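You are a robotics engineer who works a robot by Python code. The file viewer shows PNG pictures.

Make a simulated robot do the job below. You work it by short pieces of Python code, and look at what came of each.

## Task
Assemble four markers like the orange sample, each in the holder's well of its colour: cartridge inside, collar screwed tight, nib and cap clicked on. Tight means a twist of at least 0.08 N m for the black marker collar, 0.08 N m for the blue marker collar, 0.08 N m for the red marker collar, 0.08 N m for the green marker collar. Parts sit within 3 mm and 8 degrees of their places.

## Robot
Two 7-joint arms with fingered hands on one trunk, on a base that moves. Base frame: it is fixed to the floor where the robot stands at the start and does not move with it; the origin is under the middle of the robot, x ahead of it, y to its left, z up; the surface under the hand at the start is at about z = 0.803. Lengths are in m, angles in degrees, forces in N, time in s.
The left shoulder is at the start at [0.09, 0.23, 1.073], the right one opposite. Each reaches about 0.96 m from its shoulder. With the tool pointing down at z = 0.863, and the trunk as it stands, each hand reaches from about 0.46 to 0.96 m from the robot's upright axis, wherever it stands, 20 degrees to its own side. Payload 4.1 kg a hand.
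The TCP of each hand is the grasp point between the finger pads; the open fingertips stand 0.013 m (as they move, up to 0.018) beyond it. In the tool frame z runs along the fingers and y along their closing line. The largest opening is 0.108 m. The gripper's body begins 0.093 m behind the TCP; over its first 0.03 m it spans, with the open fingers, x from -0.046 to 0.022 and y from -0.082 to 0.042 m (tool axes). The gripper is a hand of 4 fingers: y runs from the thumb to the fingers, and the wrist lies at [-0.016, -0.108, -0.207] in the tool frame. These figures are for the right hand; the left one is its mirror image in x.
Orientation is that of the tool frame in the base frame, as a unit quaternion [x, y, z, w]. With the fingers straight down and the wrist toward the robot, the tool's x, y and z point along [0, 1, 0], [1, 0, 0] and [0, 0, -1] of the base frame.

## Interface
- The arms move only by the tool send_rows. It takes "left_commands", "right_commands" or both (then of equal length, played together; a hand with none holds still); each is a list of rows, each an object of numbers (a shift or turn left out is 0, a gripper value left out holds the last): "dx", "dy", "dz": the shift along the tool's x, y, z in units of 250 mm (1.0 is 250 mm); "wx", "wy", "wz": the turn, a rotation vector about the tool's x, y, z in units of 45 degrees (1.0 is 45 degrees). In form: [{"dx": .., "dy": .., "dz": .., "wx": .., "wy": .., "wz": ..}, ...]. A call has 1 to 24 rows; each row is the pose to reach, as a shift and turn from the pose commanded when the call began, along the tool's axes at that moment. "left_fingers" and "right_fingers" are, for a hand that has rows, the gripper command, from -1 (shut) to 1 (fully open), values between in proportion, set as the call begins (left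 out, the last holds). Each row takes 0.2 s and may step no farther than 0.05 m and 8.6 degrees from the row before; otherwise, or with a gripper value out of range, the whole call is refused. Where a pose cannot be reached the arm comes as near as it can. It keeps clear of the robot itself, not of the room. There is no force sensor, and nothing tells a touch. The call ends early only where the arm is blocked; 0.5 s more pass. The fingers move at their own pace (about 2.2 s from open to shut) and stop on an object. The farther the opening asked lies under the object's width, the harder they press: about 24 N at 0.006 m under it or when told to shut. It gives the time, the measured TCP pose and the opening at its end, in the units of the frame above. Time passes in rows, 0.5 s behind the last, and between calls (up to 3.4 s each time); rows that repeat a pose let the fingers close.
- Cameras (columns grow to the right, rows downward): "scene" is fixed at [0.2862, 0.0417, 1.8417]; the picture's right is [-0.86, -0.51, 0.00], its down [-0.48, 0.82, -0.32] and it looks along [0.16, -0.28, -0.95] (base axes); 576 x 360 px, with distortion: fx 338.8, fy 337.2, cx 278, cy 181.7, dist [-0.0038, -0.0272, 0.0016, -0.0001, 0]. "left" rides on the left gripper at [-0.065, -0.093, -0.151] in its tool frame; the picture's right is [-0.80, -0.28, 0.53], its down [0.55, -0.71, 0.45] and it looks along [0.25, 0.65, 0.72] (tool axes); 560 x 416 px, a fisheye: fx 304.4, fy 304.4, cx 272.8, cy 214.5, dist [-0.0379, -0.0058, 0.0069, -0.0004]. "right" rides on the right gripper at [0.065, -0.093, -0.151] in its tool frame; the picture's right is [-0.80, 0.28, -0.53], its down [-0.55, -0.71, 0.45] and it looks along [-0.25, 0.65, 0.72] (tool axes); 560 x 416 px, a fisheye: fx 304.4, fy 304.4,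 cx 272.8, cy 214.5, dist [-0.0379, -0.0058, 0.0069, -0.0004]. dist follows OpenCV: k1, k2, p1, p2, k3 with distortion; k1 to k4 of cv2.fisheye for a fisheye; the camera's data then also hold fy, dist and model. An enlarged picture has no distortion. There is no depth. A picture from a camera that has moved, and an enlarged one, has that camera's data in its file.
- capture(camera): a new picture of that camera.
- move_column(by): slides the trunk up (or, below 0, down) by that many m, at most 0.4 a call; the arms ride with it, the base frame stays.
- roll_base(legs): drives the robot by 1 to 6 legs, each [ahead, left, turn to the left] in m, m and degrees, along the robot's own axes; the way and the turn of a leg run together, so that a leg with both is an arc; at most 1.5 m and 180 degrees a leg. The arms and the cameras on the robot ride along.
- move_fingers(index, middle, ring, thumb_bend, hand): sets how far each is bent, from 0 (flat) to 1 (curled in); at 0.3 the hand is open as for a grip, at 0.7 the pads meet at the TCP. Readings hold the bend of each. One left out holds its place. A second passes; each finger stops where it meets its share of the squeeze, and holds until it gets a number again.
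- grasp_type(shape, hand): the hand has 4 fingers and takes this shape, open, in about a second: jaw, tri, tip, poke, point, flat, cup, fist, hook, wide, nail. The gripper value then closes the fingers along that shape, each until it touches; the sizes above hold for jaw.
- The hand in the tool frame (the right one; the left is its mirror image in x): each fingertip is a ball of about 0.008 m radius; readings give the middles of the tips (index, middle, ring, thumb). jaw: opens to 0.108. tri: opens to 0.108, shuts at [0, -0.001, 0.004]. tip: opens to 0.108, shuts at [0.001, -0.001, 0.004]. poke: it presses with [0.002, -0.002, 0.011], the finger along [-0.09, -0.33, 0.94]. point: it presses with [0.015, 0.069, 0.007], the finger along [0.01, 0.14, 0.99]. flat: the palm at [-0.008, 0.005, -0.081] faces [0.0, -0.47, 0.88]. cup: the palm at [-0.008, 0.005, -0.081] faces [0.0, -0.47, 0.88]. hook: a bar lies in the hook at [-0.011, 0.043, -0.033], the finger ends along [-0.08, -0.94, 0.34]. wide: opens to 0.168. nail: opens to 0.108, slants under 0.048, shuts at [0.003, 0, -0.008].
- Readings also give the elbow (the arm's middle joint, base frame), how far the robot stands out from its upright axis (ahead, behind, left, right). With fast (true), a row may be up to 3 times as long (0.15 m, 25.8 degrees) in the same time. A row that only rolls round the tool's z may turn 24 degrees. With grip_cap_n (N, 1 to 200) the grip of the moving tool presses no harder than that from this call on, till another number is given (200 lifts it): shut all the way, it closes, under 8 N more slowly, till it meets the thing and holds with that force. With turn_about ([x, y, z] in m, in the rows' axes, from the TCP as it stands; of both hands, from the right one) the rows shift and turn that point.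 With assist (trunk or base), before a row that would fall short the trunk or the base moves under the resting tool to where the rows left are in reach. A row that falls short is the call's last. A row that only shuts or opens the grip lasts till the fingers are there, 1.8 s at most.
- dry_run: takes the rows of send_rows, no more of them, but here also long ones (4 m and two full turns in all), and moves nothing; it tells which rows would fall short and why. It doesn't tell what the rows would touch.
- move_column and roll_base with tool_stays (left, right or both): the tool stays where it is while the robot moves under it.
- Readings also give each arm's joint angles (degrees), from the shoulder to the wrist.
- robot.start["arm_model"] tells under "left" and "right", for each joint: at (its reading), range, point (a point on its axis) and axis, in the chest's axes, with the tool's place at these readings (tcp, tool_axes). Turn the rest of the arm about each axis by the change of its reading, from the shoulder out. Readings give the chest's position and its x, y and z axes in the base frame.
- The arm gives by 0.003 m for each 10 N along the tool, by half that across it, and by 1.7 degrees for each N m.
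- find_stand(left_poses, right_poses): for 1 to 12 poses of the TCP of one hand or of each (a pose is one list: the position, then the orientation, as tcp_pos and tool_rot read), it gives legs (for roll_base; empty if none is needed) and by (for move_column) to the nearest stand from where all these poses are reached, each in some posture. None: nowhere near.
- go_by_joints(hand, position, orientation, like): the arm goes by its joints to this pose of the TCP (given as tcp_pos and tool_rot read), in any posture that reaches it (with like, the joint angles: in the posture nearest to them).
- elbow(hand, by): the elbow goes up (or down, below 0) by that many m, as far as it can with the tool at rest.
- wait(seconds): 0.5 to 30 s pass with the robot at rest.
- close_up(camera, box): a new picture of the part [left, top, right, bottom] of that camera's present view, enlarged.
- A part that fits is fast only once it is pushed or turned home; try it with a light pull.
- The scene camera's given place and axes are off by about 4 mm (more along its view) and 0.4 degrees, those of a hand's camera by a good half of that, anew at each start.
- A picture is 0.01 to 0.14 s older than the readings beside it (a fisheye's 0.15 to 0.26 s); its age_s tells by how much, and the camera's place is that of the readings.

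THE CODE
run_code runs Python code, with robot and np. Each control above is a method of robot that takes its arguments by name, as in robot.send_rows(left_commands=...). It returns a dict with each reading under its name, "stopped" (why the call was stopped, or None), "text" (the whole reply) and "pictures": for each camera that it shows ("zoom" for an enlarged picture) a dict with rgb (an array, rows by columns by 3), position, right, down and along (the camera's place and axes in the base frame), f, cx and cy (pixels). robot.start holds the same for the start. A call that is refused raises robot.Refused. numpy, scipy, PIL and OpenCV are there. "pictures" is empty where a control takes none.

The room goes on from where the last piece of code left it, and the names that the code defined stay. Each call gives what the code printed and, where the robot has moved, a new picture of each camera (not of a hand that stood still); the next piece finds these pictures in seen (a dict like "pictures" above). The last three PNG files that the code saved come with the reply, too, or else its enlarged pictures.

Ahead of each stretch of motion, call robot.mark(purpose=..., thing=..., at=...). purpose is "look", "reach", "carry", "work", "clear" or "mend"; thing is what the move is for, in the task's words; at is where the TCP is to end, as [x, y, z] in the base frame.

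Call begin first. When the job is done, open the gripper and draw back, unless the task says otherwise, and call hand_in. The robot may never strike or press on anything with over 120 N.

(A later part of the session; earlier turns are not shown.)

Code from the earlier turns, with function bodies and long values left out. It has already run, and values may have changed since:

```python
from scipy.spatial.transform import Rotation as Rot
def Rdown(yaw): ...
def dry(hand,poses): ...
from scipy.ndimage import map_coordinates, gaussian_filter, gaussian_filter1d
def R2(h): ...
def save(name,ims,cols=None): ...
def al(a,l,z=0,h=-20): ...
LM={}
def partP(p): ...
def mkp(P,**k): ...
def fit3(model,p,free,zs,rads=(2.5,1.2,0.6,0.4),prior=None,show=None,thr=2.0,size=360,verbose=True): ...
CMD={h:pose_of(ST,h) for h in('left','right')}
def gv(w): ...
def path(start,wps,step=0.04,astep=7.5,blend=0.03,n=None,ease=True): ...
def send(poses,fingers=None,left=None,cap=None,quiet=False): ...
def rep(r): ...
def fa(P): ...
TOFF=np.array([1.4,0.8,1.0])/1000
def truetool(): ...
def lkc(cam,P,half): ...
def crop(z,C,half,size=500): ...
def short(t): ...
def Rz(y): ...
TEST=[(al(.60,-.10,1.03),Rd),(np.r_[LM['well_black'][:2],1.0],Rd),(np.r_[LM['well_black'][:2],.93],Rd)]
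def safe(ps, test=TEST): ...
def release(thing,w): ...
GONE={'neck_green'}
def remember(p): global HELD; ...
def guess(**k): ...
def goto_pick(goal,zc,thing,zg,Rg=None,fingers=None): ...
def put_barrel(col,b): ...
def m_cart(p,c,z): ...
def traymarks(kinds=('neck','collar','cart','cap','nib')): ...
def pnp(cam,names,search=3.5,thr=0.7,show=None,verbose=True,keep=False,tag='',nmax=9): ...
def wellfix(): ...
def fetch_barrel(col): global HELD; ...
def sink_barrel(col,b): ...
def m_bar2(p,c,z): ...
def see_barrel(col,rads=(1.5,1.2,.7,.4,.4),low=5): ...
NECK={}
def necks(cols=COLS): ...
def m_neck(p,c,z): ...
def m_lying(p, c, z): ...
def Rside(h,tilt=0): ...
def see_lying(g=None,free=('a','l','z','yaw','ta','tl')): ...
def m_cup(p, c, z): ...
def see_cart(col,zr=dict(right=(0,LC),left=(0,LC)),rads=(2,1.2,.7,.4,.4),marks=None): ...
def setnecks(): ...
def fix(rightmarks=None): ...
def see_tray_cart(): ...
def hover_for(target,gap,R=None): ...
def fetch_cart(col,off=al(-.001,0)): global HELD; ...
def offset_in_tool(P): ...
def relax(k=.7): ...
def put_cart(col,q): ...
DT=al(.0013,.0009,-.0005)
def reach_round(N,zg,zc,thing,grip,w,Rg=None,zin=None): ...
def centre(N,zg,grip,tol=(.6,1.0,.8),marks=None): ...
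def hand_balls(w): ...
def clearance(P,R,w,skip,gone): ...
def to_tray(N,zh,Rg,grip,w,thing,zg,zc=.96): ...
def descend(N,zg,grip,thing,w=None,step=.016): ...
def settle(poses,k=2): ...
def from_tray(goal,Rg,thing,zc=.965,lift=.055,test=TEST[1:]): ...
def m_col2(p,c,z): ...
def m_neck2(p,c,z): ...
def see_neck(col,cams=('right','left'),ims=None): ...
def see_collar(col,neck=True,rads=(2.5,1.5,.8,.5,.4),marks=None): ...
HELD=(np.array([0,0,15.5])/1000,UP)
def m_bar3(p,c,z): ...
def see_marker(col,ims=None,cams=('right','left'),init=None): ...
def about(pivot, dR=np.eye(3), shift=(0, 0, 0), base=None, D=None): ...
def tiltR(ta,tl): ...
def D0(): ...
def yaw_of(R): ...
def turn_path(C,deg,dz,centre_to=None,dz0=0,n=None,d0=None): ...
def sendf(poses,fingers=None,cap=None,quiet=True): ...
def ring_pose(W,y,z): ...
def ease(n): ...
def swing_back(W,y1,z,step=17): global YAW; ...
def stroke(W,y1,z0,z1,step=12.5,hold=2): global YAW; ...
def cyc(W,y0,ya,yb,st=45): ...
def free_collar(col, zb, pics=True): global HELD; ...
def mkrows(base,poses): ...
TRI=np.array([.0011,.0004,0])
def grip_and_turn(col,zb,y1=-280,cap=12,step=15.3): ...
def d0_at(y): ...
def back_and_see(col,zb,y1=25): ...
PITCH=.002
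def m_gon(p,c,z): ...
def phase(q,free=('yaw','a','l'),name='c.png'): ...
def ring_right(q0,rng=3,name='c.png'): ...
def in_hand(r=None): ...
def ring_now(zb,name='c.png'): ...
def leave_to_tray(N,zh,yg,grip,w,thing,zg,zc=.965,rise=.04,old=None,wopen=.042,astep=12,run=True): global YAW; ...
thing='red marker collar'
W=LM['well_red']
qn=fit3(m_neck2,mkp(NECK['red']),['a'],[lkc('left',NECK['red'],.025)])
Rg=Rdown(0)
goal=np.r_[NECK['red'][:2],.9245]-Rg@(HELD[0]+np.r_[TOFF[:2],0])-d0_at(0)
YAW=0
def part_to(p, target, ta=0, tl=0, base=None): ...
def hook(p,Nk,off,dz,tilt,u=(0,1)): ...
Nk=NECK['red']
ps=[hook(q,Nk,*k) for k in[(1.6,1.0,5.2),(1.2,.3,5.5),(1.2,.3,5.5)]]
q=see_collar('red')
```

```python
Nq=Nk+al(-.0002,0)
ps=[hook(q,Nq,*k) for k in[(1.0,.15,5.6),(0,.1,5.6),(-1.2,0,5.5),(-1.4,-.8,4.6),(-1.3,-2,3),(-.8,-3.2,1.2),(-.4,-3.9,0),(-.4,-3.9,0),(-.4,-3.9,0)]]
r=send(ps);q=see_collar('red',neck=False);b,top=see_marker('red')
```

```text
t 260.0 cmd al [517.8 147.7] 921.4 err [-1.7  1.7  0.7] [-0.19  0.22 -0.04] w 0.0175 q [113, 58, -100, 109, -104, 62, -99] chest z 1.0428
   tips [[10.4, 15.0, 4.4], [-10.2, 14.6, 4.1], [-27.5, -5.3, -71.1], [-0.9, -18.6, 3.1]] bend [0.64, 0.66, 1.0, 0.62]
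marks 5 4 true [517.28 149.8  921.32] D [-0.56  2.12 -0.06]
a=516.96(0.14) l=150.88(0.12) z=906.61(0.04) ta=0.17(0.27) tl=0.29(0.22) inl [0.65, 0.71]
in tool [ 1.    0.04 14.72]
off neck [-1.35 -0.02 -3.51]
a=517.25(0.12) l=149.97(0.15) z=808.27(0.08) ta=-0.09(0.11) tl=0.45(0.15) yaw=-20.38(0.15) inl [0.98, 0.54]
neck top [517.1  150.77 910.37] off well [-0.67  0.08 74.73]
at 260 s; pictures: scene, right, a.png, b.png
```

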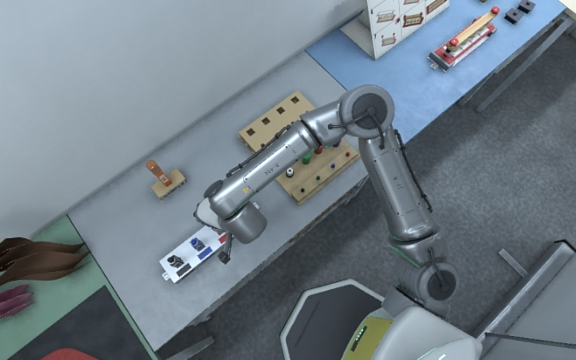

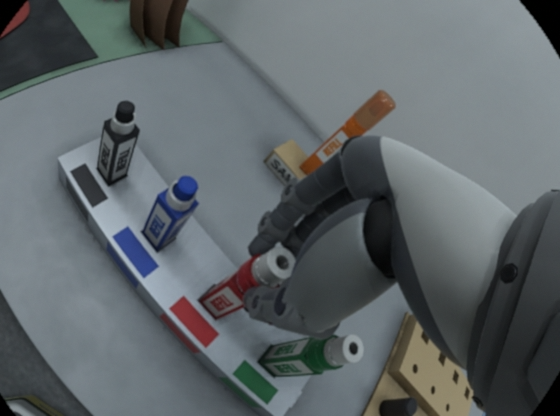

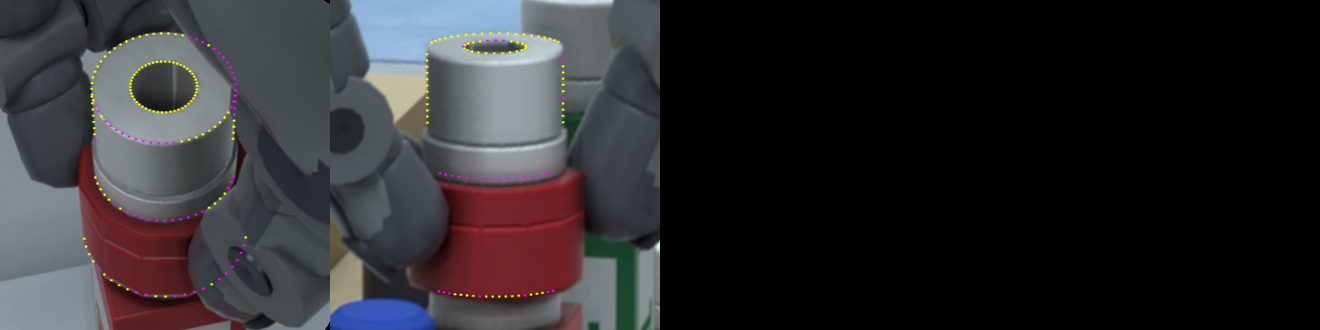

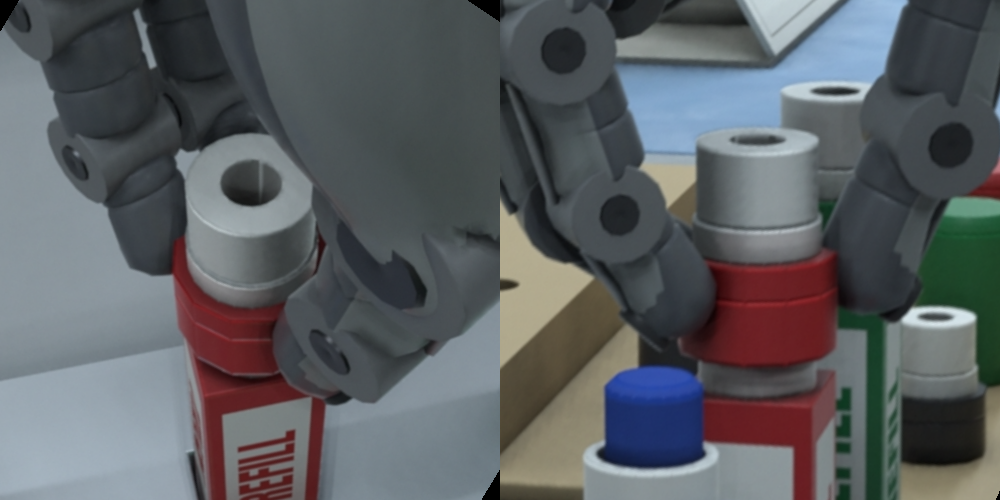

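```python
def first_stroke(W,y1,dz0,step=14,run=True):
    global YAW
    P,R=CMD['right'];n=int(np.ceil(abs(y1-YAW)/step+1.75));P0_,R0_=ring_pose(W,YAW,P[2]);dP=P-P0_;ps=[]
    for i,k in enumerate(ease(n)):
        y=YAW+(y1-YAW)*k;Pk,_=ring_pose(W,y,P[2]+dz0*min(1,(i+1)/2)-PITCH*(YAW-y)/360);ps.append((Pk+dP*max(0,1-4*k),Rz(y-YAW)@R))
    ps+=ps[-1:]*min(2,24-len(ps));t=dry('right',ps)
    if not run or not t.startswith('every'): print(short(t),fa(dP),np.degrees(Rot.from_matrix(R0_.T@R).as_rotvec()));return None
    robot.mark(purpose="work",thing=thing,at=ps[-1][0].tolist())
    r=sendf(ps,quiet=False);YAW=y1;return r
for y in(-280,-290,-300): first_stroke(W,y,-.0008,step=14.5,run=False)
```

```text
every row is in reach [ 0.53 -0.33  0.  ] [-0.2966  0.5977 -0.0382]
every row is in reach [ 0.53 -0.33  0.  ] [-0.2966  0.5977 -0.0382]
every row is in reach [ 0.53 -0.33  0.  ] [-0.2966  0.5977 -0.0382]
at 260 s; pictures: scene
```

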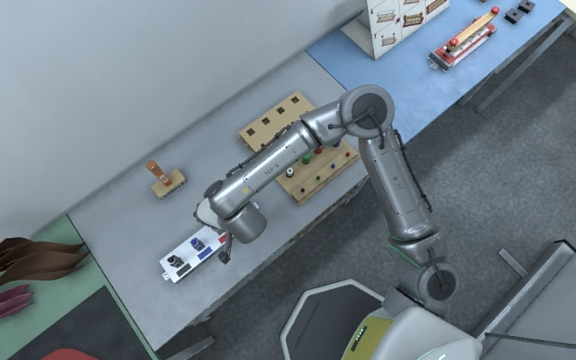

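```python
def neigh_clear(z,w,top,r=13,dist=75):
    B=hand_balls(w);rad=np.hypot(B[:,0]-1.1,B[:,1]-.4);zz=z*1000-B[:,2]
    return (np.hypot(np.maximum(dist-r-rad,0),np.maximum(zz-top,0))-B[:,3]).min()
print(neigh_clear(.915,.042,934),neigh_clear(.915,.02,934))
assert neigh_clear(.915,.042,934)>8
r=first_stroke(W,-280,-.0008);print(in_hand())
r=None;q=back_and_see('red',.9048)
```

```text
19.946438222393713 19.946438222393713
t 265.3 cmd al [519.4 149.7] 919.0 err [-0.8  0.3 -0. ] [0.02 0.23 0.09] w 0.0193 q [111, 62, -119, 96, -25, 39, 116] chest z 1.0414
   tips [[10.4, 15.0, 4.4], [-8.7, 14.3, 4.3], [-27.5, -5.3, -71.1], [-0.8, -17.8, 1.7]] bend [0.64, 0.66, 1.0, 0.61]
[ 1.3956 -0.2375 17.6992]
t 271.2 cmd al [518.3 148.5] 919.8 err [-0.5 -0.4  1. ] [-0.16 -0.04  0.07] w 0.0436 q [112, 63, -104, 107, -94, 44, -132] chest z 1.0428
   tips [[9.2, 28.0, 3.9], [-8.4, 28.5, 3.7], [-27.0, -7.7, -60.0], [-2.5, -28.8, 2.4]] bend [0.55, 0.54, 0.95, 0.53]
marks 4 4 true [518.7  149.19 919.7 ] D [ 0.35  0.74 -0.1 ]
marks 4 4 true [518.7  149.2  919.71] D [ 0.35  0.74 -0.09]
a=517.54(0.11) l=150.20(0.10) z=904.85(0.04) ta=0.42(0.21) tl=-0.27(0.20) inl [0.64, 0.75]
in tool [ 1.56 -0.1  14.85]
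off neck [-0.77 -0.7  -5.26]
D0 [ 0.77 -0.81  0.  ]
at 271 s; pictures: scene, right, a.png, b.png
```

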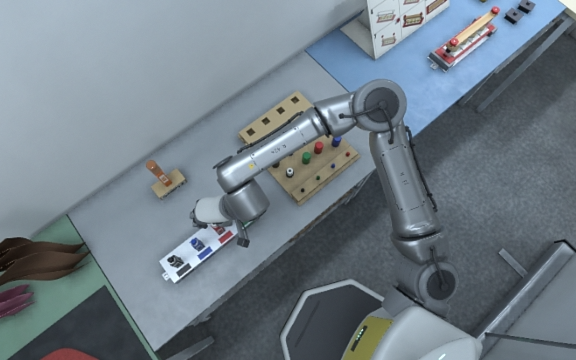

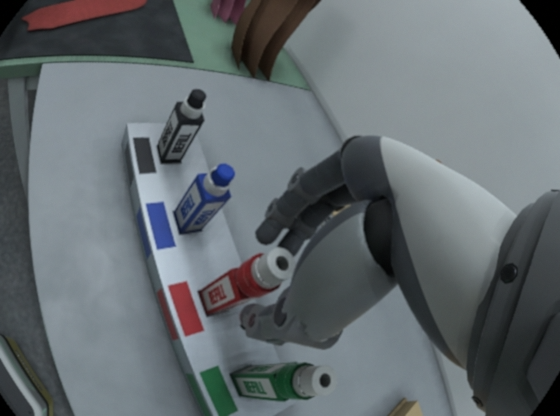

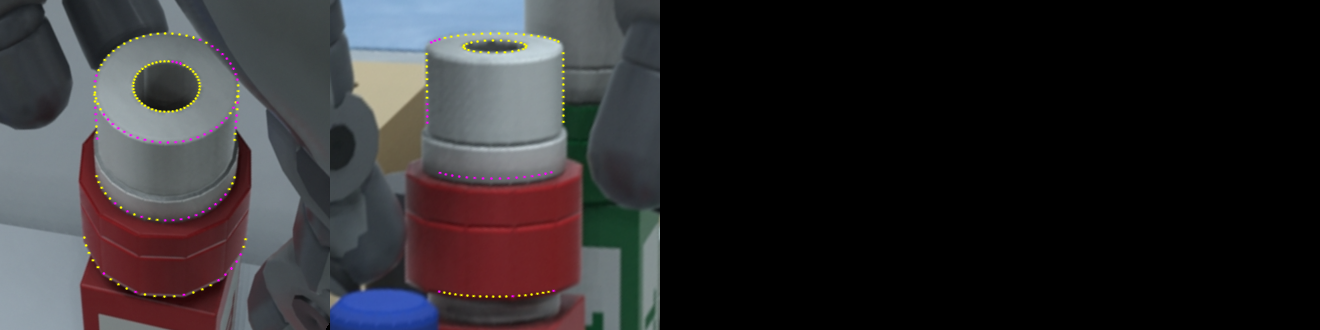

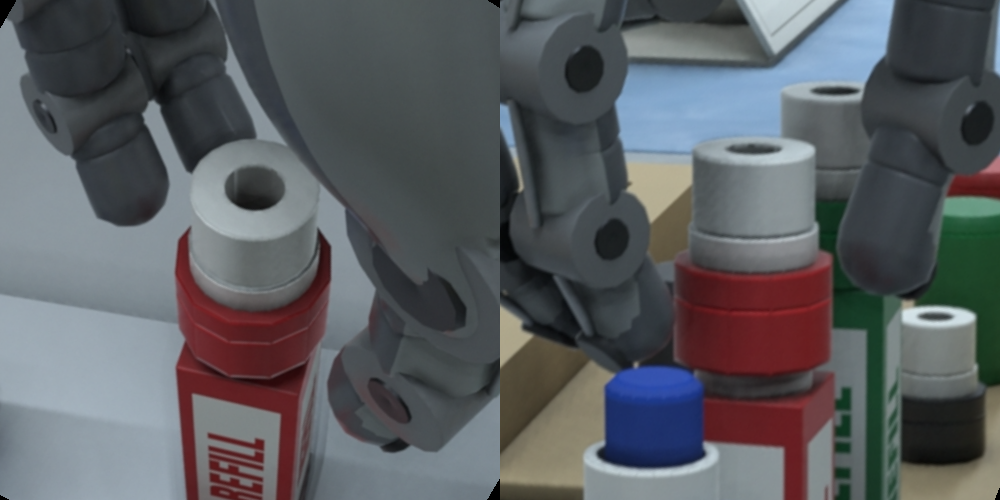

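```python
zb=q['z']/1000
r=grip_and_turn('red',zb);print(in_hand());zb-=.0017
q=back_and_see('red',zb);assert abs(q['z']/1000-zb)<.0005 and min(q['inl'])>.4
zb=q['z']/1000
r=grip_and_turn('red',zb);print(in_hand());zb-=.0017
q=back_and_see('red',zb);g=phase(q)
```

```text
t 278.6 cmd al [519.4 149.7] 917.8 err [-0.6  1.2  0.1] [ 0.    0.   -0.21] w 0.017 q [115, 60, -126, 98, -18, 36, 110] chest z 1.0427
   tips [[9.0, 16.0, 3.8], [-8.7, 10.7, 3.8], [-26.4, -3.7, -71.8], [0.3, -17.6, 2.3]] bend [0.63, 0.68, 1.0, 0.62]
[ 4.3649 -0.7262 17.3565]
t 284.5 cmd al [518.3 148.5] 918.2 err [0.7 1.  0. ] [-0.28 -0.23  0.07] w 0.0427 q [112, 63, -104, 107, -95, 44, -132] chest z 1.0426
   tips [[9.7, 29.5, 4.1], [-8.6, 29.3, 4.6], [-27.4, -7.5, -60.0], [-1.9, -29.1, 2.4]] bend [0.54, 0.55, 0.95, 0.54]
marks 4 4 true [519.27 149.43 917.47] D [ 0.93  0.97 -0.69]
marks 4 4 true [519.28 149.43 917.47] D [ 0.93  0.97 -0.69]
a=517.61(0.11) l=150.22(0.11) z=903.13(0.04) ta=0.19(0.23) tl=-0.29(0.21) inl [0.66, 0.49]
in tool [ 1.79 -0.65 14.32]
off neck [-0.7  -0.68 -6.98]
D0 [ 1.34 -0.58  0.  ]
t 291.3 cmd al [519.4 149.7] 916.2 err [0.8 0.  1.5] [ 0.11 -0.01 -0.1 ] w 0.0181 q [115, 60, -126, 98, -18, 36, 110] chest z 1.0417
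   tips [[9.1, 15.4, 4.5], [-9.4, 11.9, 3.6], [-27.4, -5.2, -70.1], [-0.7, -20.1, 2.8]] bend [0.65, 0.66, 1.0, 0.61]
[ 2.8041 -1.9647 18.4708]
t 297.4 cmd al [518.3 148.5] 916.4 err [ 0.4 -0.6  0.5] [ 0.04 -0.16  0.07] w 0.0419 q [111, 63, -103, 107, -95, 44, -132] chest z 1.0432
   tips [[9.3, 28.3, 4.0], [-9.2, 28.5, 5.2], [-27.4, -7.4, -60.3], [-1.2, -29.8, 3.6]] bend [0.55, 0.54, 0.95, 0.55]
marks 4 4 true [518.51 149.74 917.09] D [0.16 1.29 0.66]
marks 4 4 true [518.51 149.74 917.09] D [0.16 1.29 0.66]
a=517.73(0.10) l=150.75(0.12) z=901.52(0.04) ta=0.13(0.20) tl=0.04(0.21) inl [0.61, 0.67]
in tool [ 1.27  0.19 15.57]
off neck [-0.58 -0.15 -8.6 ]
D0 [ 0.59 -0.26  0.  ]
ring angle 27.1 (mod 30), in hand 2.1 score 4.52 {'yaw': np.float64(87.12), 'a': np.float64(517.75), 'l': np.float64(150.84)}
at 297 s; pictures: scene, right, a.png, b.png, c.png
```

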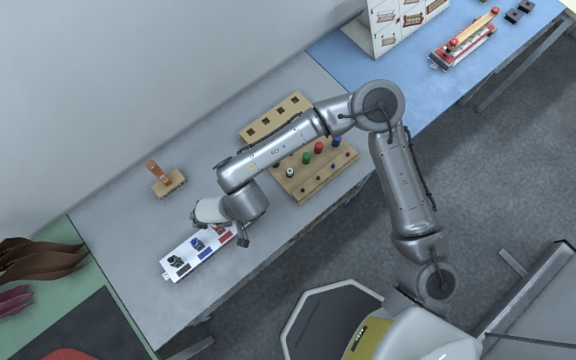

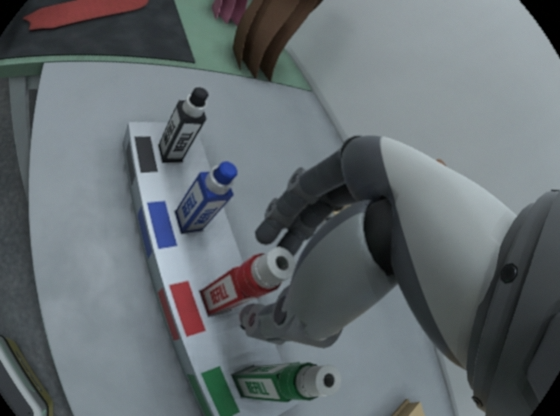

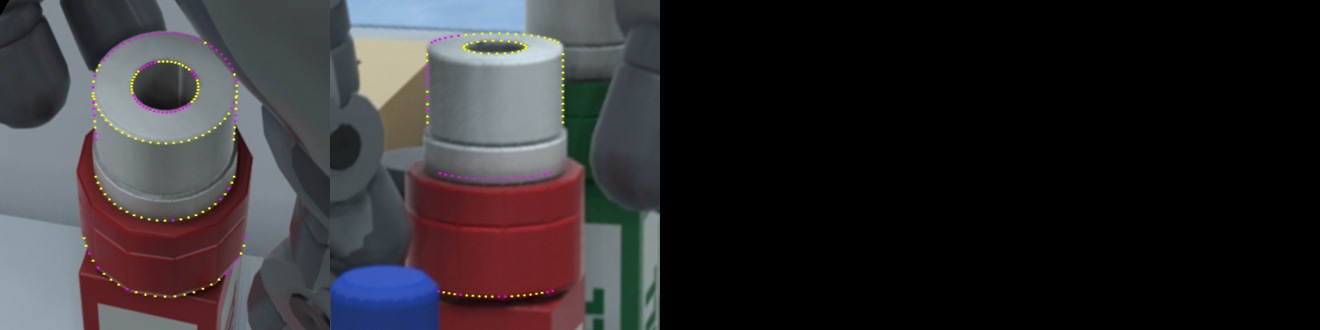

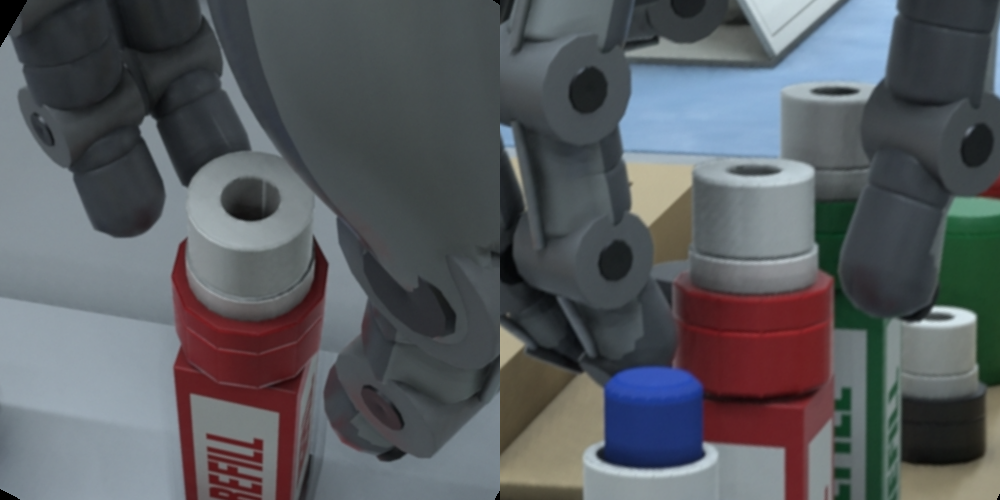

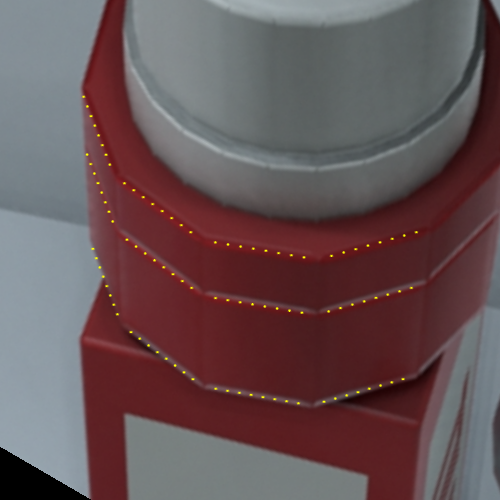

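```python
Wg=LM['well_green'];ims=[]
zs=[lkc(c,np.r_[Wg[:2],.916],.032) for c in('right','left')]
mod=lambda p,c,z: m_col2(p,c,z)[:3] if z['cam']=='left' else m_col2(p,c,z)
qg=fit3(mod,mkp(np.r_[Wg[:2],.9003]),['a','l','z'],zs,show=ims,size=400);ims.append(crop(zs[0],np.r_[Wg[:2],.905],.022,400));save('g.png',ims)
zb=q['z']/1000
r=grip_and_turn('red',zb,y1=-195,cap=15,step=13)
g=ring_now(.9004)
```

```text
a=518.04(0.05) l=75.60(0.05) z=900.57(0.04) inl [0.61, 0.76]
t 303.6 cmd al [518.1 152.3] 914.9 err [-0.5  0.1  1.1] [-0.12  0.34  0.05] w 0.0146 q [106, 40, -114, 63, -28, 98, 45] chest z 1.0418
   tips [[10.8, 16.2, 4.5], [-8.5, 9.8, 3.4], [-27.1, -4.5, -70.8], [-1.3, -17.4, 3.2]] bend [0.63, 0.69, 1.0, 0.63]
in hand [ 5.8 -1.  17.9]
{'a': np.float64(518.82), 'l': np.float64(146.17), 'z': np.float64(900.4), 'ta': np.float64(0.1), 'tl': np.float64(-0.11)} [0.8761904761904762]
ring angle 11.3 (mod 30), in hand 26.4 score 4.69 {'yaw': np.float64(-138.69), 'a': np.float64(518.59), 'l': np.float64(146.27)}
at 304 s; pictures: scene, right, g.png, c.png
```

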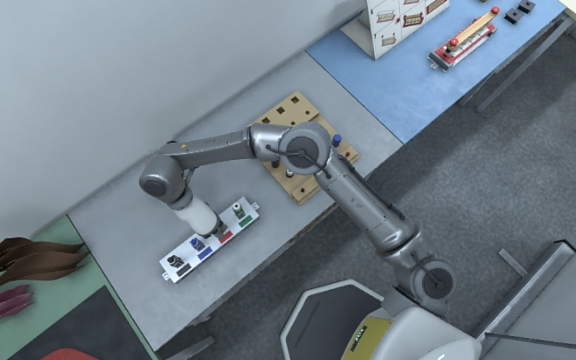

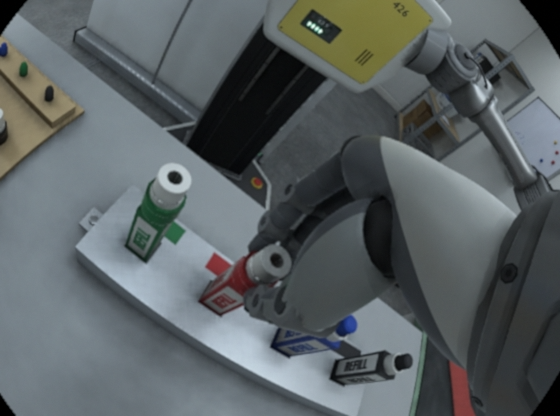

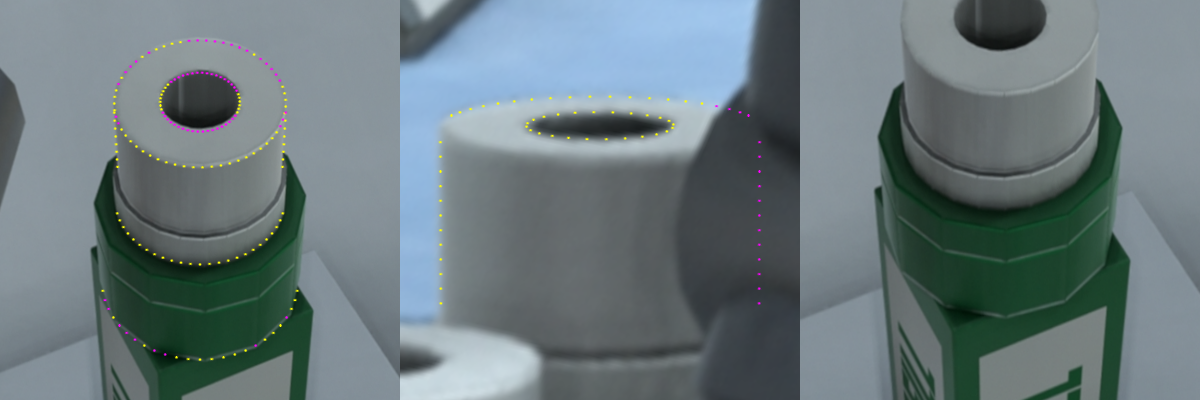

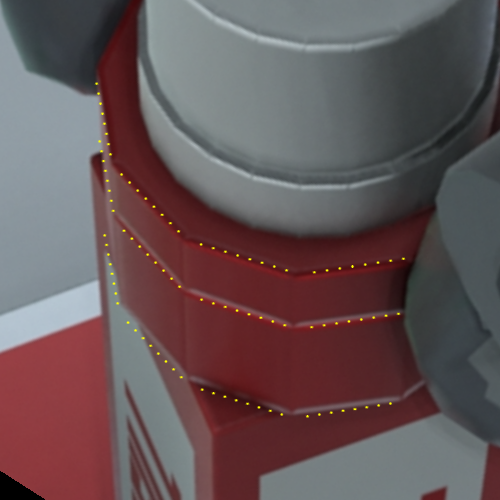

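```python
def nudge(W,zb,deg=15):
    global YAW
    z0=CMD['right'][0][2];ps=[ring_pose(W,YAW-deg*k,z0) for k in(.27,.67,1,1)]
    r=send(ps);YAW-=deg;return ring_now(zb)
g=nudge(W,.9004)
```

```text
t 304.9 cmd al [518.6 152.1] 914.9 err [-1.2  0.5  0.7] [-0.11  0.2   0.26] w 0.0148 q [106, 43, -115, 68, -23, 89, 56] chest z 1.0428
   tips [[10.5, 15.7, 4.3], [-8.5, 9.8, 3.4], [-27.1, -4.5, -70.8], [-1.3, -17.4, 3.2]] bend [0.64, 0.69, 1.0, 0.63]
in hand [ 5.3 -1.1 17.6]
{'a': np.float64(517.17), 'l': np.float64(147.84), 'z': np.float64(900.4), 'ta': np.float64(-0.47), 'tl': np.float64(-0.16)} [0.8571428571428571]
ring angle 8.4 (mod 30), in hand 8.0 score 4.34 {'yaw': np.float64(-141.64), 'a': np.float64(516.96), 'l': np.float64(147.97)}
at 305 s; pictures: scene, right, c.png
```

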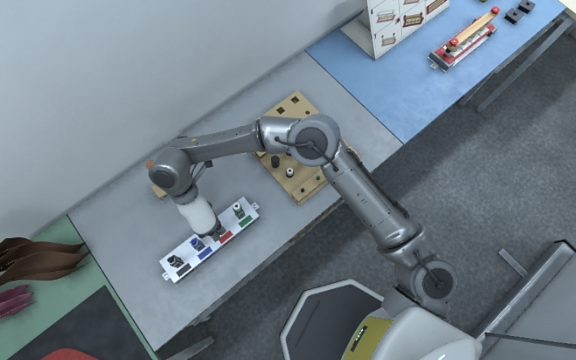

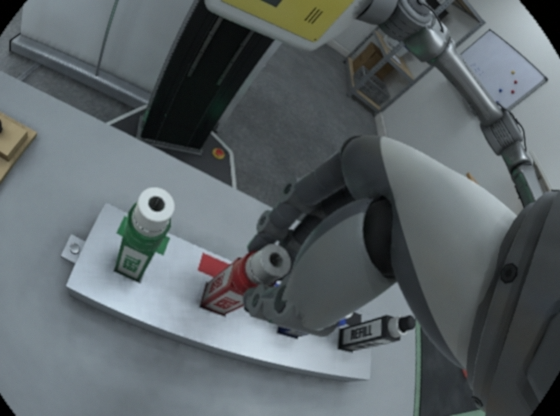

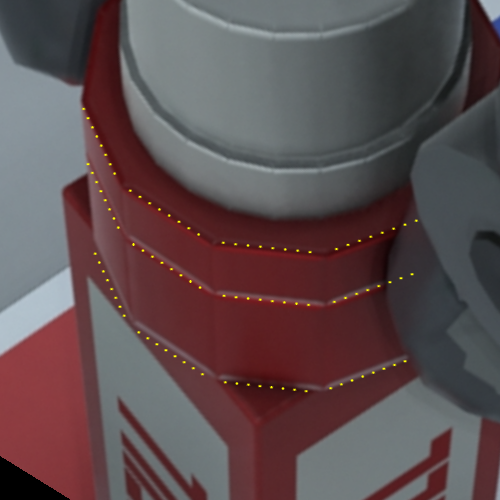

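```python
import cv2
def grab(boxes,cam='right'): return [robot.close_up(camera=cam,box=b)['pictures']['zoom'] for b in boxes]
def shifts(A,B):
    out=[]
    for a,b in zip(A,B):
        ga,gb=[gaussian_filter(x['rgb'].astype(np.float32).mean(2),1.5) for x in(a,b)]
        M=np.eye(2,3,dtype=np.float32)
        try: cc,M=cv2.findTransformECC(ga,gb,M,cv2.MOTION_TRANSLATION,(3,200,1e-6),None,1)
        except Exception as e: out.append(None);continue
        out.append((M[0,2],M[1,2],cc))
    return out
def cam_turn(A,B):
    S=shifts(A,B);J=[];y=[]
    for a,s in zip(A,S):
        if s is None or s[2]<.9: continue
        r_,d_,f_=np.array(a['right']),np.array(a['down']),np.array(a['along'])
        # a turn w of the camera moves the picture by -f*(w.down) to the right and f*(w.right) down
        J+=[-d_*a['f'],r_*a['f']];y+=[s[0],s[1]]
    w,res,_,_=np.linalg.lstsq(np.array(J),np.array(y),rcond=None);print('shifts',[None if s is None else np.round(s,2).tolist() for s in S],'res',np.round(np.array(J)@w-y,2));return np.degrees(w)
BX=[[340,20,420,100],[380,60,440,120],[465,45,545,125],[180,125,250,195],[20,60,120,140]]
A=grab(BX);print(A[0]['rgb'].shape,A[0]['f'])
r=release(thing,.042);rep(r)
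B=grab(BX);print('camera turned by',np.round(cam_turn(A,B),3))
save('a.png',[cv2.resize(x['rgb'],(250,250)) for x in A+B],5)
```

```text
(560, 560, 3) 1232.5
t 306.5 cmd al [518.6 152.1] 914.9 err [-0.6 -0.6  0.1] [-0.17  0.3   0.  ] w 0.0409 q [106, 44, -115, 68, -23, 89, 56] chest z 1.0428
   tips [[9.3, 28.8, 4.2], [-8.7, 28.2, 3.6], [-27.0, -8.0, -60.6], [-1.6, -30.4, 3.1]] bend [0.54, 0.55, 0.95, 0.55]
shifts [[-5.94, -5.05, 1.0], [-8.86, -6.88, 1.0], [-3.73, -3.14, 1.0], [-6.71, -5.75, 1.0], [-4.16, -0.8, 0.99]] res [ 0.65  0.93  1.39  1.06  1.04  1.04 -2.24 -1.22  1.14 -1.55]
camera turned by [ 0.188 -0.129 -0.212]
at 307 s; pictures: scene, right, a.png
```

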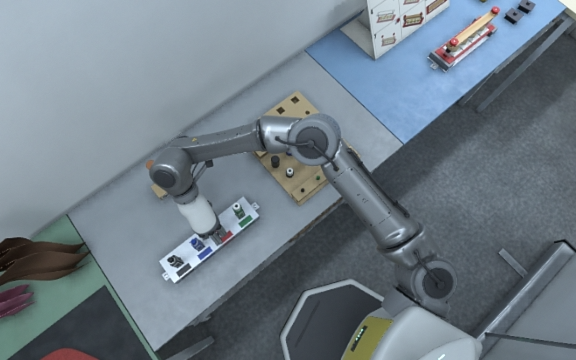

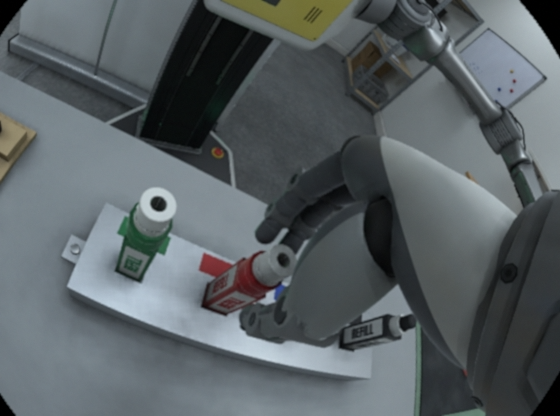

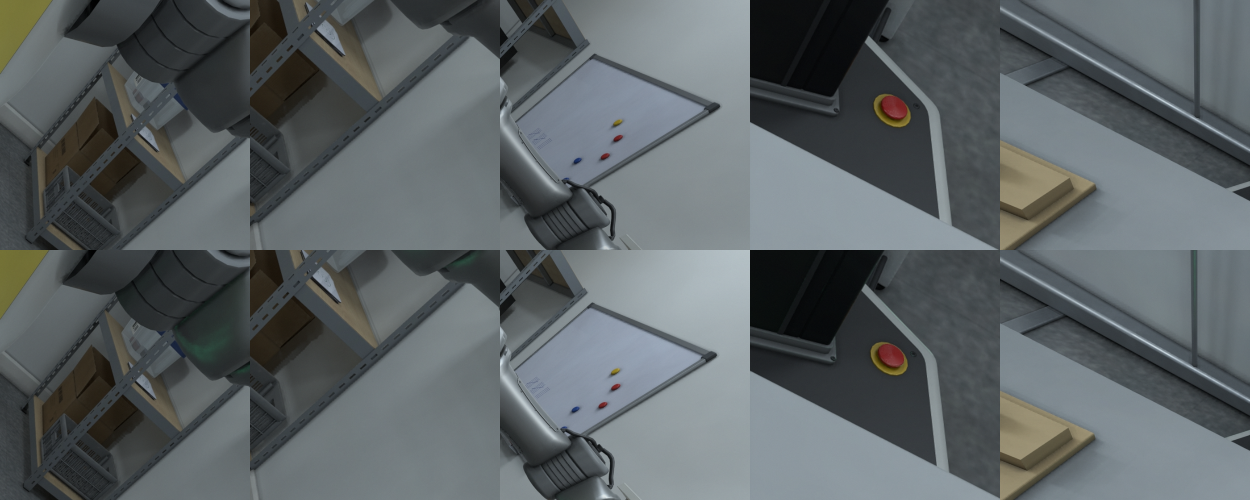

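```python
def roi_shift(a,b,box):
    x0,y0,x1,y1=[int(v*560/250) for v in box]
    ga,gb=[gaussian_filter(x['rgb'].astype(np.float32).mean(2),1.5)[y0:y1,x0:x1].copy() for x in(a,b)]
    cc,M=cv2.findTransformECC(ga,gb,np.eye(2,3,dtype=np.float32),cv2.MOTION_TRANSLATION,(3,200,1e-6),None,1)
    return np.array([(x0+x1)/2,(y0+y1)/2]),M[:,2],cc
rois=[(0,(30,130,170,245),2.5),(1,(10,20,140,130),2.5),(1,(0,130,90,230),2.5),(2,(60,60,230,170),2.5),(3,(115,70,190,150),.9),(4,(150,10,245,110),1.3),(4,(5,165,100,235),.33),(3,(5,140,120,215),.33)][:7]
J=[];y=[]
for i,box,dep in rois:
    a=A[i];c,s,cc=roi_shift(A[i],B[i],box);Rm=np.c_[a['right'],a['down'],a['along']]
    def ray(uv): v=Rm@np.r_[(uv[0]-a['cx'])/a['f'],(uv[1]-a['cy'])/a['f'],1];return v/np.linalg.norm(v)
    d0,d1=ray(c),ray(c+s);K=np.array([[0,-d0[2],d0[1]],[d0[2],0,-d0[0]],[-d0[1],d0[0],0]])
    J.append(np.c_[K,-(np.eye(3)-np.outer(d0,d0))/dep]);y.append(d1-d0)
J=np.vstack(J);y=np.concatenate(y);x=np.linalg.lstsq(np.vstack([J,np.c_[np.zeros((3,3)),np.eye(3)*.1]]),np.r_[y,0,0,0],rcond=None)[0]
print('turn deg',np.round(np.degrees(x[:3]),3),'shift mm',np.round(x[3:]*1000,2),'res deg',np.round(np.degrees(np.abs(J@x-y).max()),3))
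q=free_collar('red',.9005)
```

```text
turn deg [ 0.076  0.013 -0.305] shift mm [ 0.02 -1.01 -0.22] res deg 0.011
marks 0 4 true [517.4  152.19 914.28] D [-1.25  0.11 -0.63]
marks 0 4 true [517.4  152.19 914.28] D [-1.25  0.11 -0.63]
a=516.06(0.12) l=150.60(0.13) z=900.33(0.06) ta=-0.65(0.21) tl=0.64(0.22) inl [0.69, 0.25]
in tool [ 1.72  1.02 13.97]
off neck [-2.25 -0.3  -9.79]
at 307 s; pictures: a.png, b.png
```

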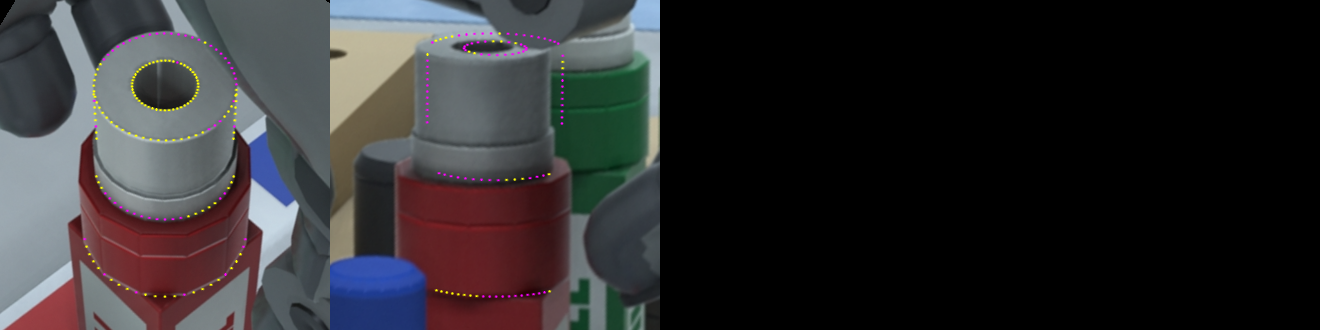

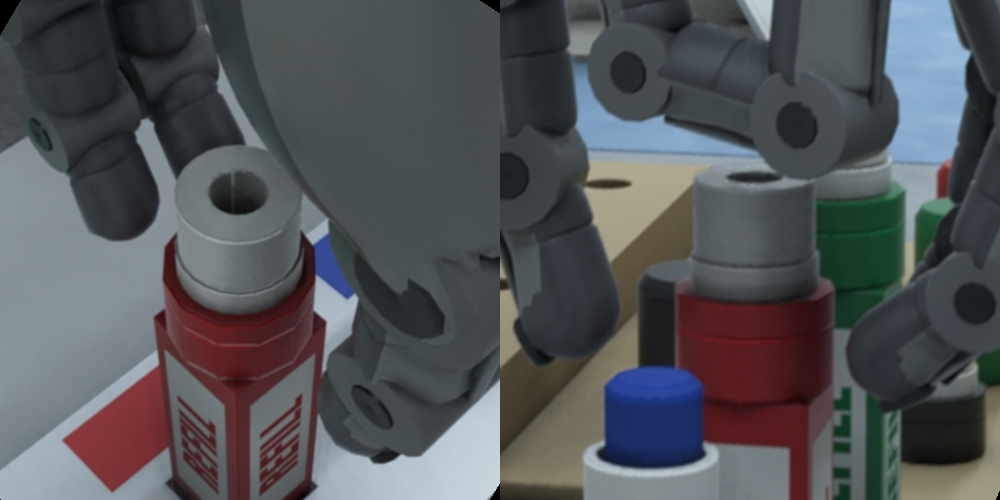

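```python
def go_pick(N,zg,yg,grip,w,thing,zin,zc=.973,old=None,wopen=.042,astep=13,run=True,slow=.016,lsink=.02,D=None):
    global YAW
    Rg=Rdown(yg);goal=np.r_[N[:2],zg]-Rg@grip-(DT if D is None else D);P,R=CMD['right'];y0=YAW
    f=float(np.clip(((P[:2]@R2(-20))[1]-lsink)/((P[:2]-goal[:2])@R2(-20))[1],.2,.8));V=P+(goal-P)*f;V[2]=zc
    d=yg-y0;y1=y0+np.clip(d*.2,-40,40);y2=y1+(yg-y1)*f
    wp=[(np.r_[P[:2],zc-.003],Rdown(y1)),(V,Rdown(y2)),(np.r_[goal[:2],min(zc,zin+.03)],Rg),(np.r_[goal[:2],zin],Rg)]
    p1=path((P,R),wp,step=.047,astep=astep,blend=[.012,.04,.025])
    ps=settle(p1+path(p1[-1],[(goal,Rg)],step=slow,ease=False))
    assert len(ps)<=24,len(ps)
    assert safe(ps,[(np.r_[goal[:2],.96],Rg)]+TEST)
    if not run: return ps
    if old: release(old,wopen)
    robot.mark(purpose="reach",thing=thing,at=goal.tolist())
    r=sendf(ps,gv(w),quiet=False);YAW=yg;return r
col='blue';thing='blue marker collar';N=LM['collar_blue']
for y in(-100,-85,-70,-50,-20): print(y,clearance(np.r_[N[:2],.8225]-Rdown(y)@TRI,Rdown(y),.036,'collar_blue',GONE))
ps=go_pick(N,.8225,-85,TRI,.035,thing,.868,run=False)
for P_,R_ in ps: print(fa(P_),round(yaw_of(R_)))
```

```text
-100 (np.float64(9.612573467479919), 'cap_green')
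-85 (np.float64(10.623176341868948), 'cap_green')
-70 (np.float64(13.093328462840155), 'cap_green')
-50 (np.float64(13.265166645570073), 'step')
-20 (np.float64(13.105172200169577), 'cap_green')
[518.65 152.08 929.42] 157
[518.65 152.08 955.79] 169
[522.43 133.55 970.42] -179
[530.65  93.36 971.33] -168
[538.93  52.81 972.16] -156
[547.5   10.91 967.53] -145
[553.98 -20.8  957.98] -134
[562.12 -60.68 943.3 ] -122
[ 570.27 -100.56  928.62] -110
[ 578.42 -140.44  913.93] -98
[ 583.93 -167.41  903.63] -86
[ 587.27 -183.72  883.14] -85
[ 587.27 -183.72  868.  ] -85
[ 587.27 -183.72  853.  ] -85
[ 587.27 -183.72  838.  ] -85
[ 587.27 -183.72  823.4 ] -85
[ 587.27 -183.72  823.  ] -85
[ 587.27 -183.72  823.  ] -85
at 307 s; pictures: scene
```

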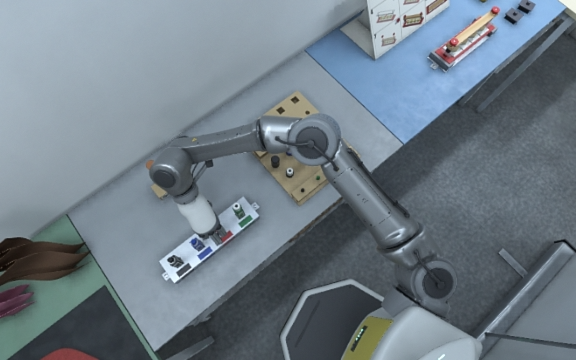

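```python
r=go_pick(N,.8225,-60,TRI,.035,thing,.872)
def see_tray_collar(N):
    Pt,Rt=fix(traymarks());ims=[];zs=[lkc('right',N-[0,0,.016],.032)]
    q=fit3(m_col2,mkp(np.r_[N[:2],.8063]),['a','l'],zs,show=ims,size=450);remember(q);ims.append(crop(lkc('right',N,.07),N-[0,0,.015],.06,450));save('a.png',ims);return q
q=see_tray_collar(N)
```

```text
t 310.6 cmd al [ 587.4 -184.2] 823.0 err [-1.  -0.8  0.3] [-0.19 -0.17 -0.2 ] w 0.0323 q [108, 83, -121, 111, -113, 73, -67] chest z 1.0449
   tips [[8.3, 25.6, 4.6], [-9.4, 25.0, 3.9], [-26.3, -7.0, -60.1], [-2.3, -25.3, 2.6]] bend [0.57, 0.57, 0.95, 0.58]
marks 5 4 true [ 587.72 -183.72  823.24] D [0.3  0.49 0.24]
a=589.71(0.03) l=-182.76(0.06) inl [0.7]
in tool [ 2.02  0.88 16.94]
at 311 s; pictures: scene, right, a.png
```

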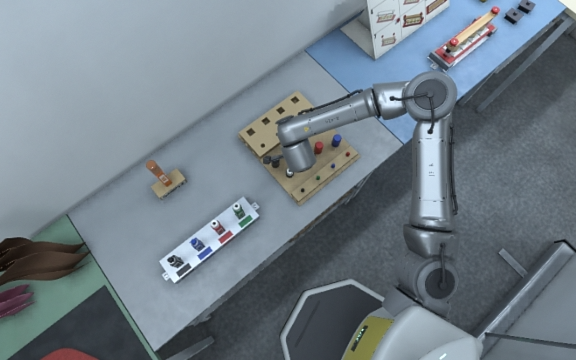

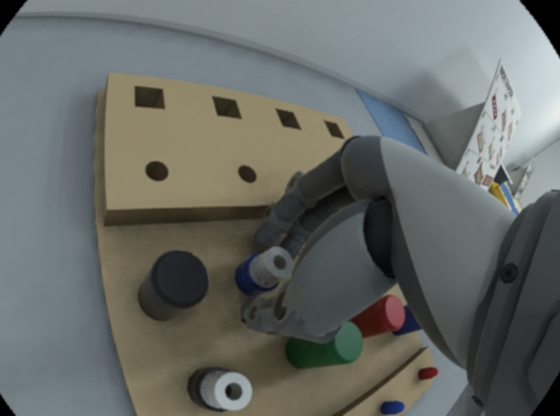

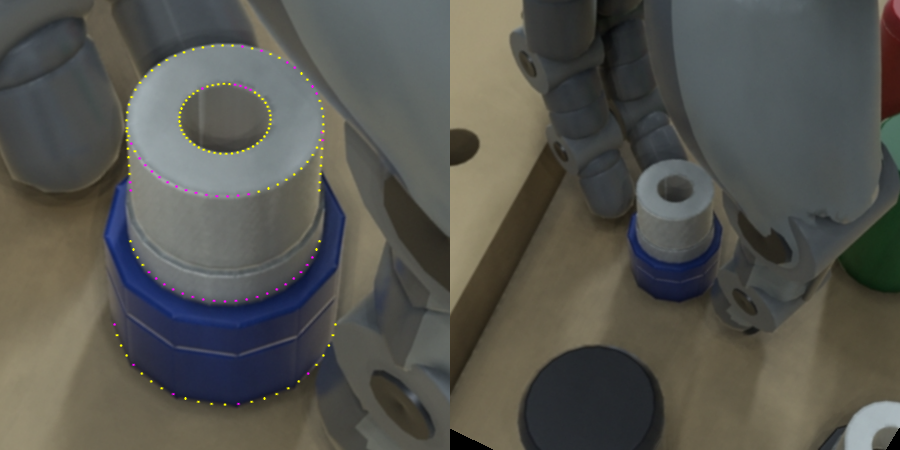

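```python
def close_on_collar(N,col):
    P,R=CMD['right'];e=HELD[0]-np.array([1.1,.2,15.3])/1000
    r=send([(P+R@e,R)]*4,-1,cap=12);print(in_hand());GONE.add('collar_'+col)
    Pt,Rt=fix(traymarks());ims=[];zs=[lkc('right',N-[0,0,.016],.032)]
    q=fit3(m_col2,mkp(np.r_[N[:2],.8063]),['a','l','ta','tl'],zs,show=ims,size=450,prior=dict(ta=2,tl=2));remember(q);save('a.png',ims);return q
q=close_on_collar(N,'blue')
W=LM['well_blue'];qn=fit3(m_neck2,mkp(NECK['blue']),['a'],[lkc('left',NECK['blue'],.025)]);NECK['blue']=partP(qn);print(fa(NECK['blue']-W))
# how far can the wrist turn at the blue well?
P,R=CMD['right']
pre=[(np.r_[P[:2],.96],R),(np.r_[W[:2],.96],Rdown(0))]
for ys in([0,25,0,-80,-160,-200,-240,-280],):
    print(short(dry('right',pre+[ring_pose(W,y,.917) for y in ys])))
```

```text
t 311.9 cmd al [ 588.5 -183.9] 821.4 err [0.8 0.  0.4] [-0.19 -0.17 -0.2 ] w 0.0155 q [108, 83, -121, 111, -113, 73, -67] chest z 1.0449
   tips [[9.5, 16.4, 4.5], [-9.1, 15.0, 3.7], [-27.0, -7.4, -62.5], [-0.7, -17.6, 4.0]] bend [0.62, 0.64, 0.96, 0.64]
[ 1.3582  0.3125 18.0304]
marks 3 4 true [ 589.4  -183.48  821.67] D [0.88 0.46 0.31]
a=590.38(0.17) l=-182.47(0.14) ta=-0.41(0.30) tl=-1.27(0.25) inl [0.57]
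in tool [ 1.39  0.04 15.37]
a=517.42(0.06) inl [0.29]
[-0.3  -0.36 74.5 ]
every row is in reach
at 312 s; pictures: scene, right, a.png
```

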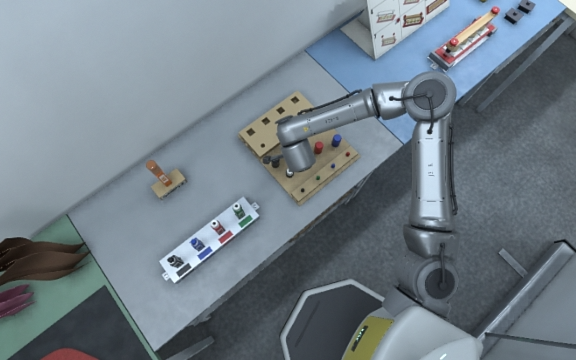

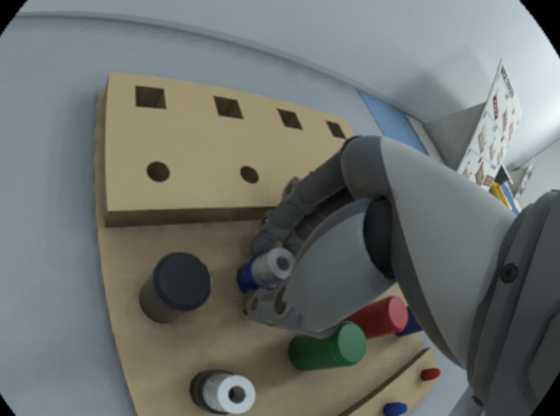

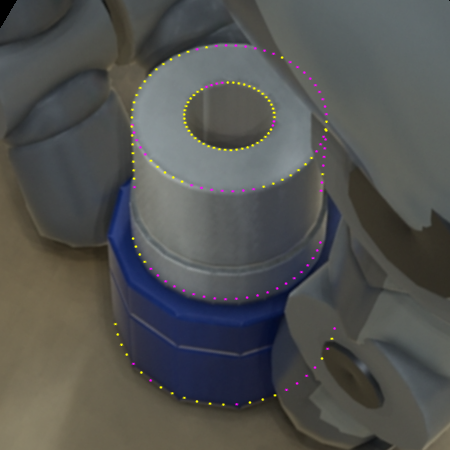

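```python
Rg=Rdown(0);goal=np.r_[NECK['blue'][:2],.9250]-Rg@(HELD[0]+np.r_[TOFF[:2],0])-d0_at(0)
r=from_tray(goal,Rg,thing,zc=.968);YAW=0;print(in_hand())
q=see_collar('blue')
```

```text
t 316.0 cmd al [517.4 222.5] 940.4 err [-0.3  1.2  1. ] [-0.16  0.16 -0.16] w 0.0148 q [117, 47, -102, 99, -98, 62, -100] chest z 1.0446
   tips [[10.6, 16.3, 4.8], [-9.9, 15.3, 3.2], [-28.1, -3.5, -70.8], [-0.7, -17.6, 4.0]] bend [0.63, 0.65, 1.0, 0.65]
[ 1.0897  0.6368 18.3244]
marks 3 4 true [516.74 225.62 940.69] D [-0.65  3.09  0.32]
a=516.23(0.12) l=227.33(0.12) z=925.69(0.05) ta=-0.27(0.24) tl=3.15(0.24) inl [0.61, 0.62]
in tool [ 1.79  0.13 15.  ]
a=517.36(0.06) l=225.49(0.07) inl [0.47, 0.45]
neck off well [-0.36 -0.22 74.5 ]
off neck [-1.13  1.84 15.55]
at 316 s; pictures: scene, right, a.png, b.png
```

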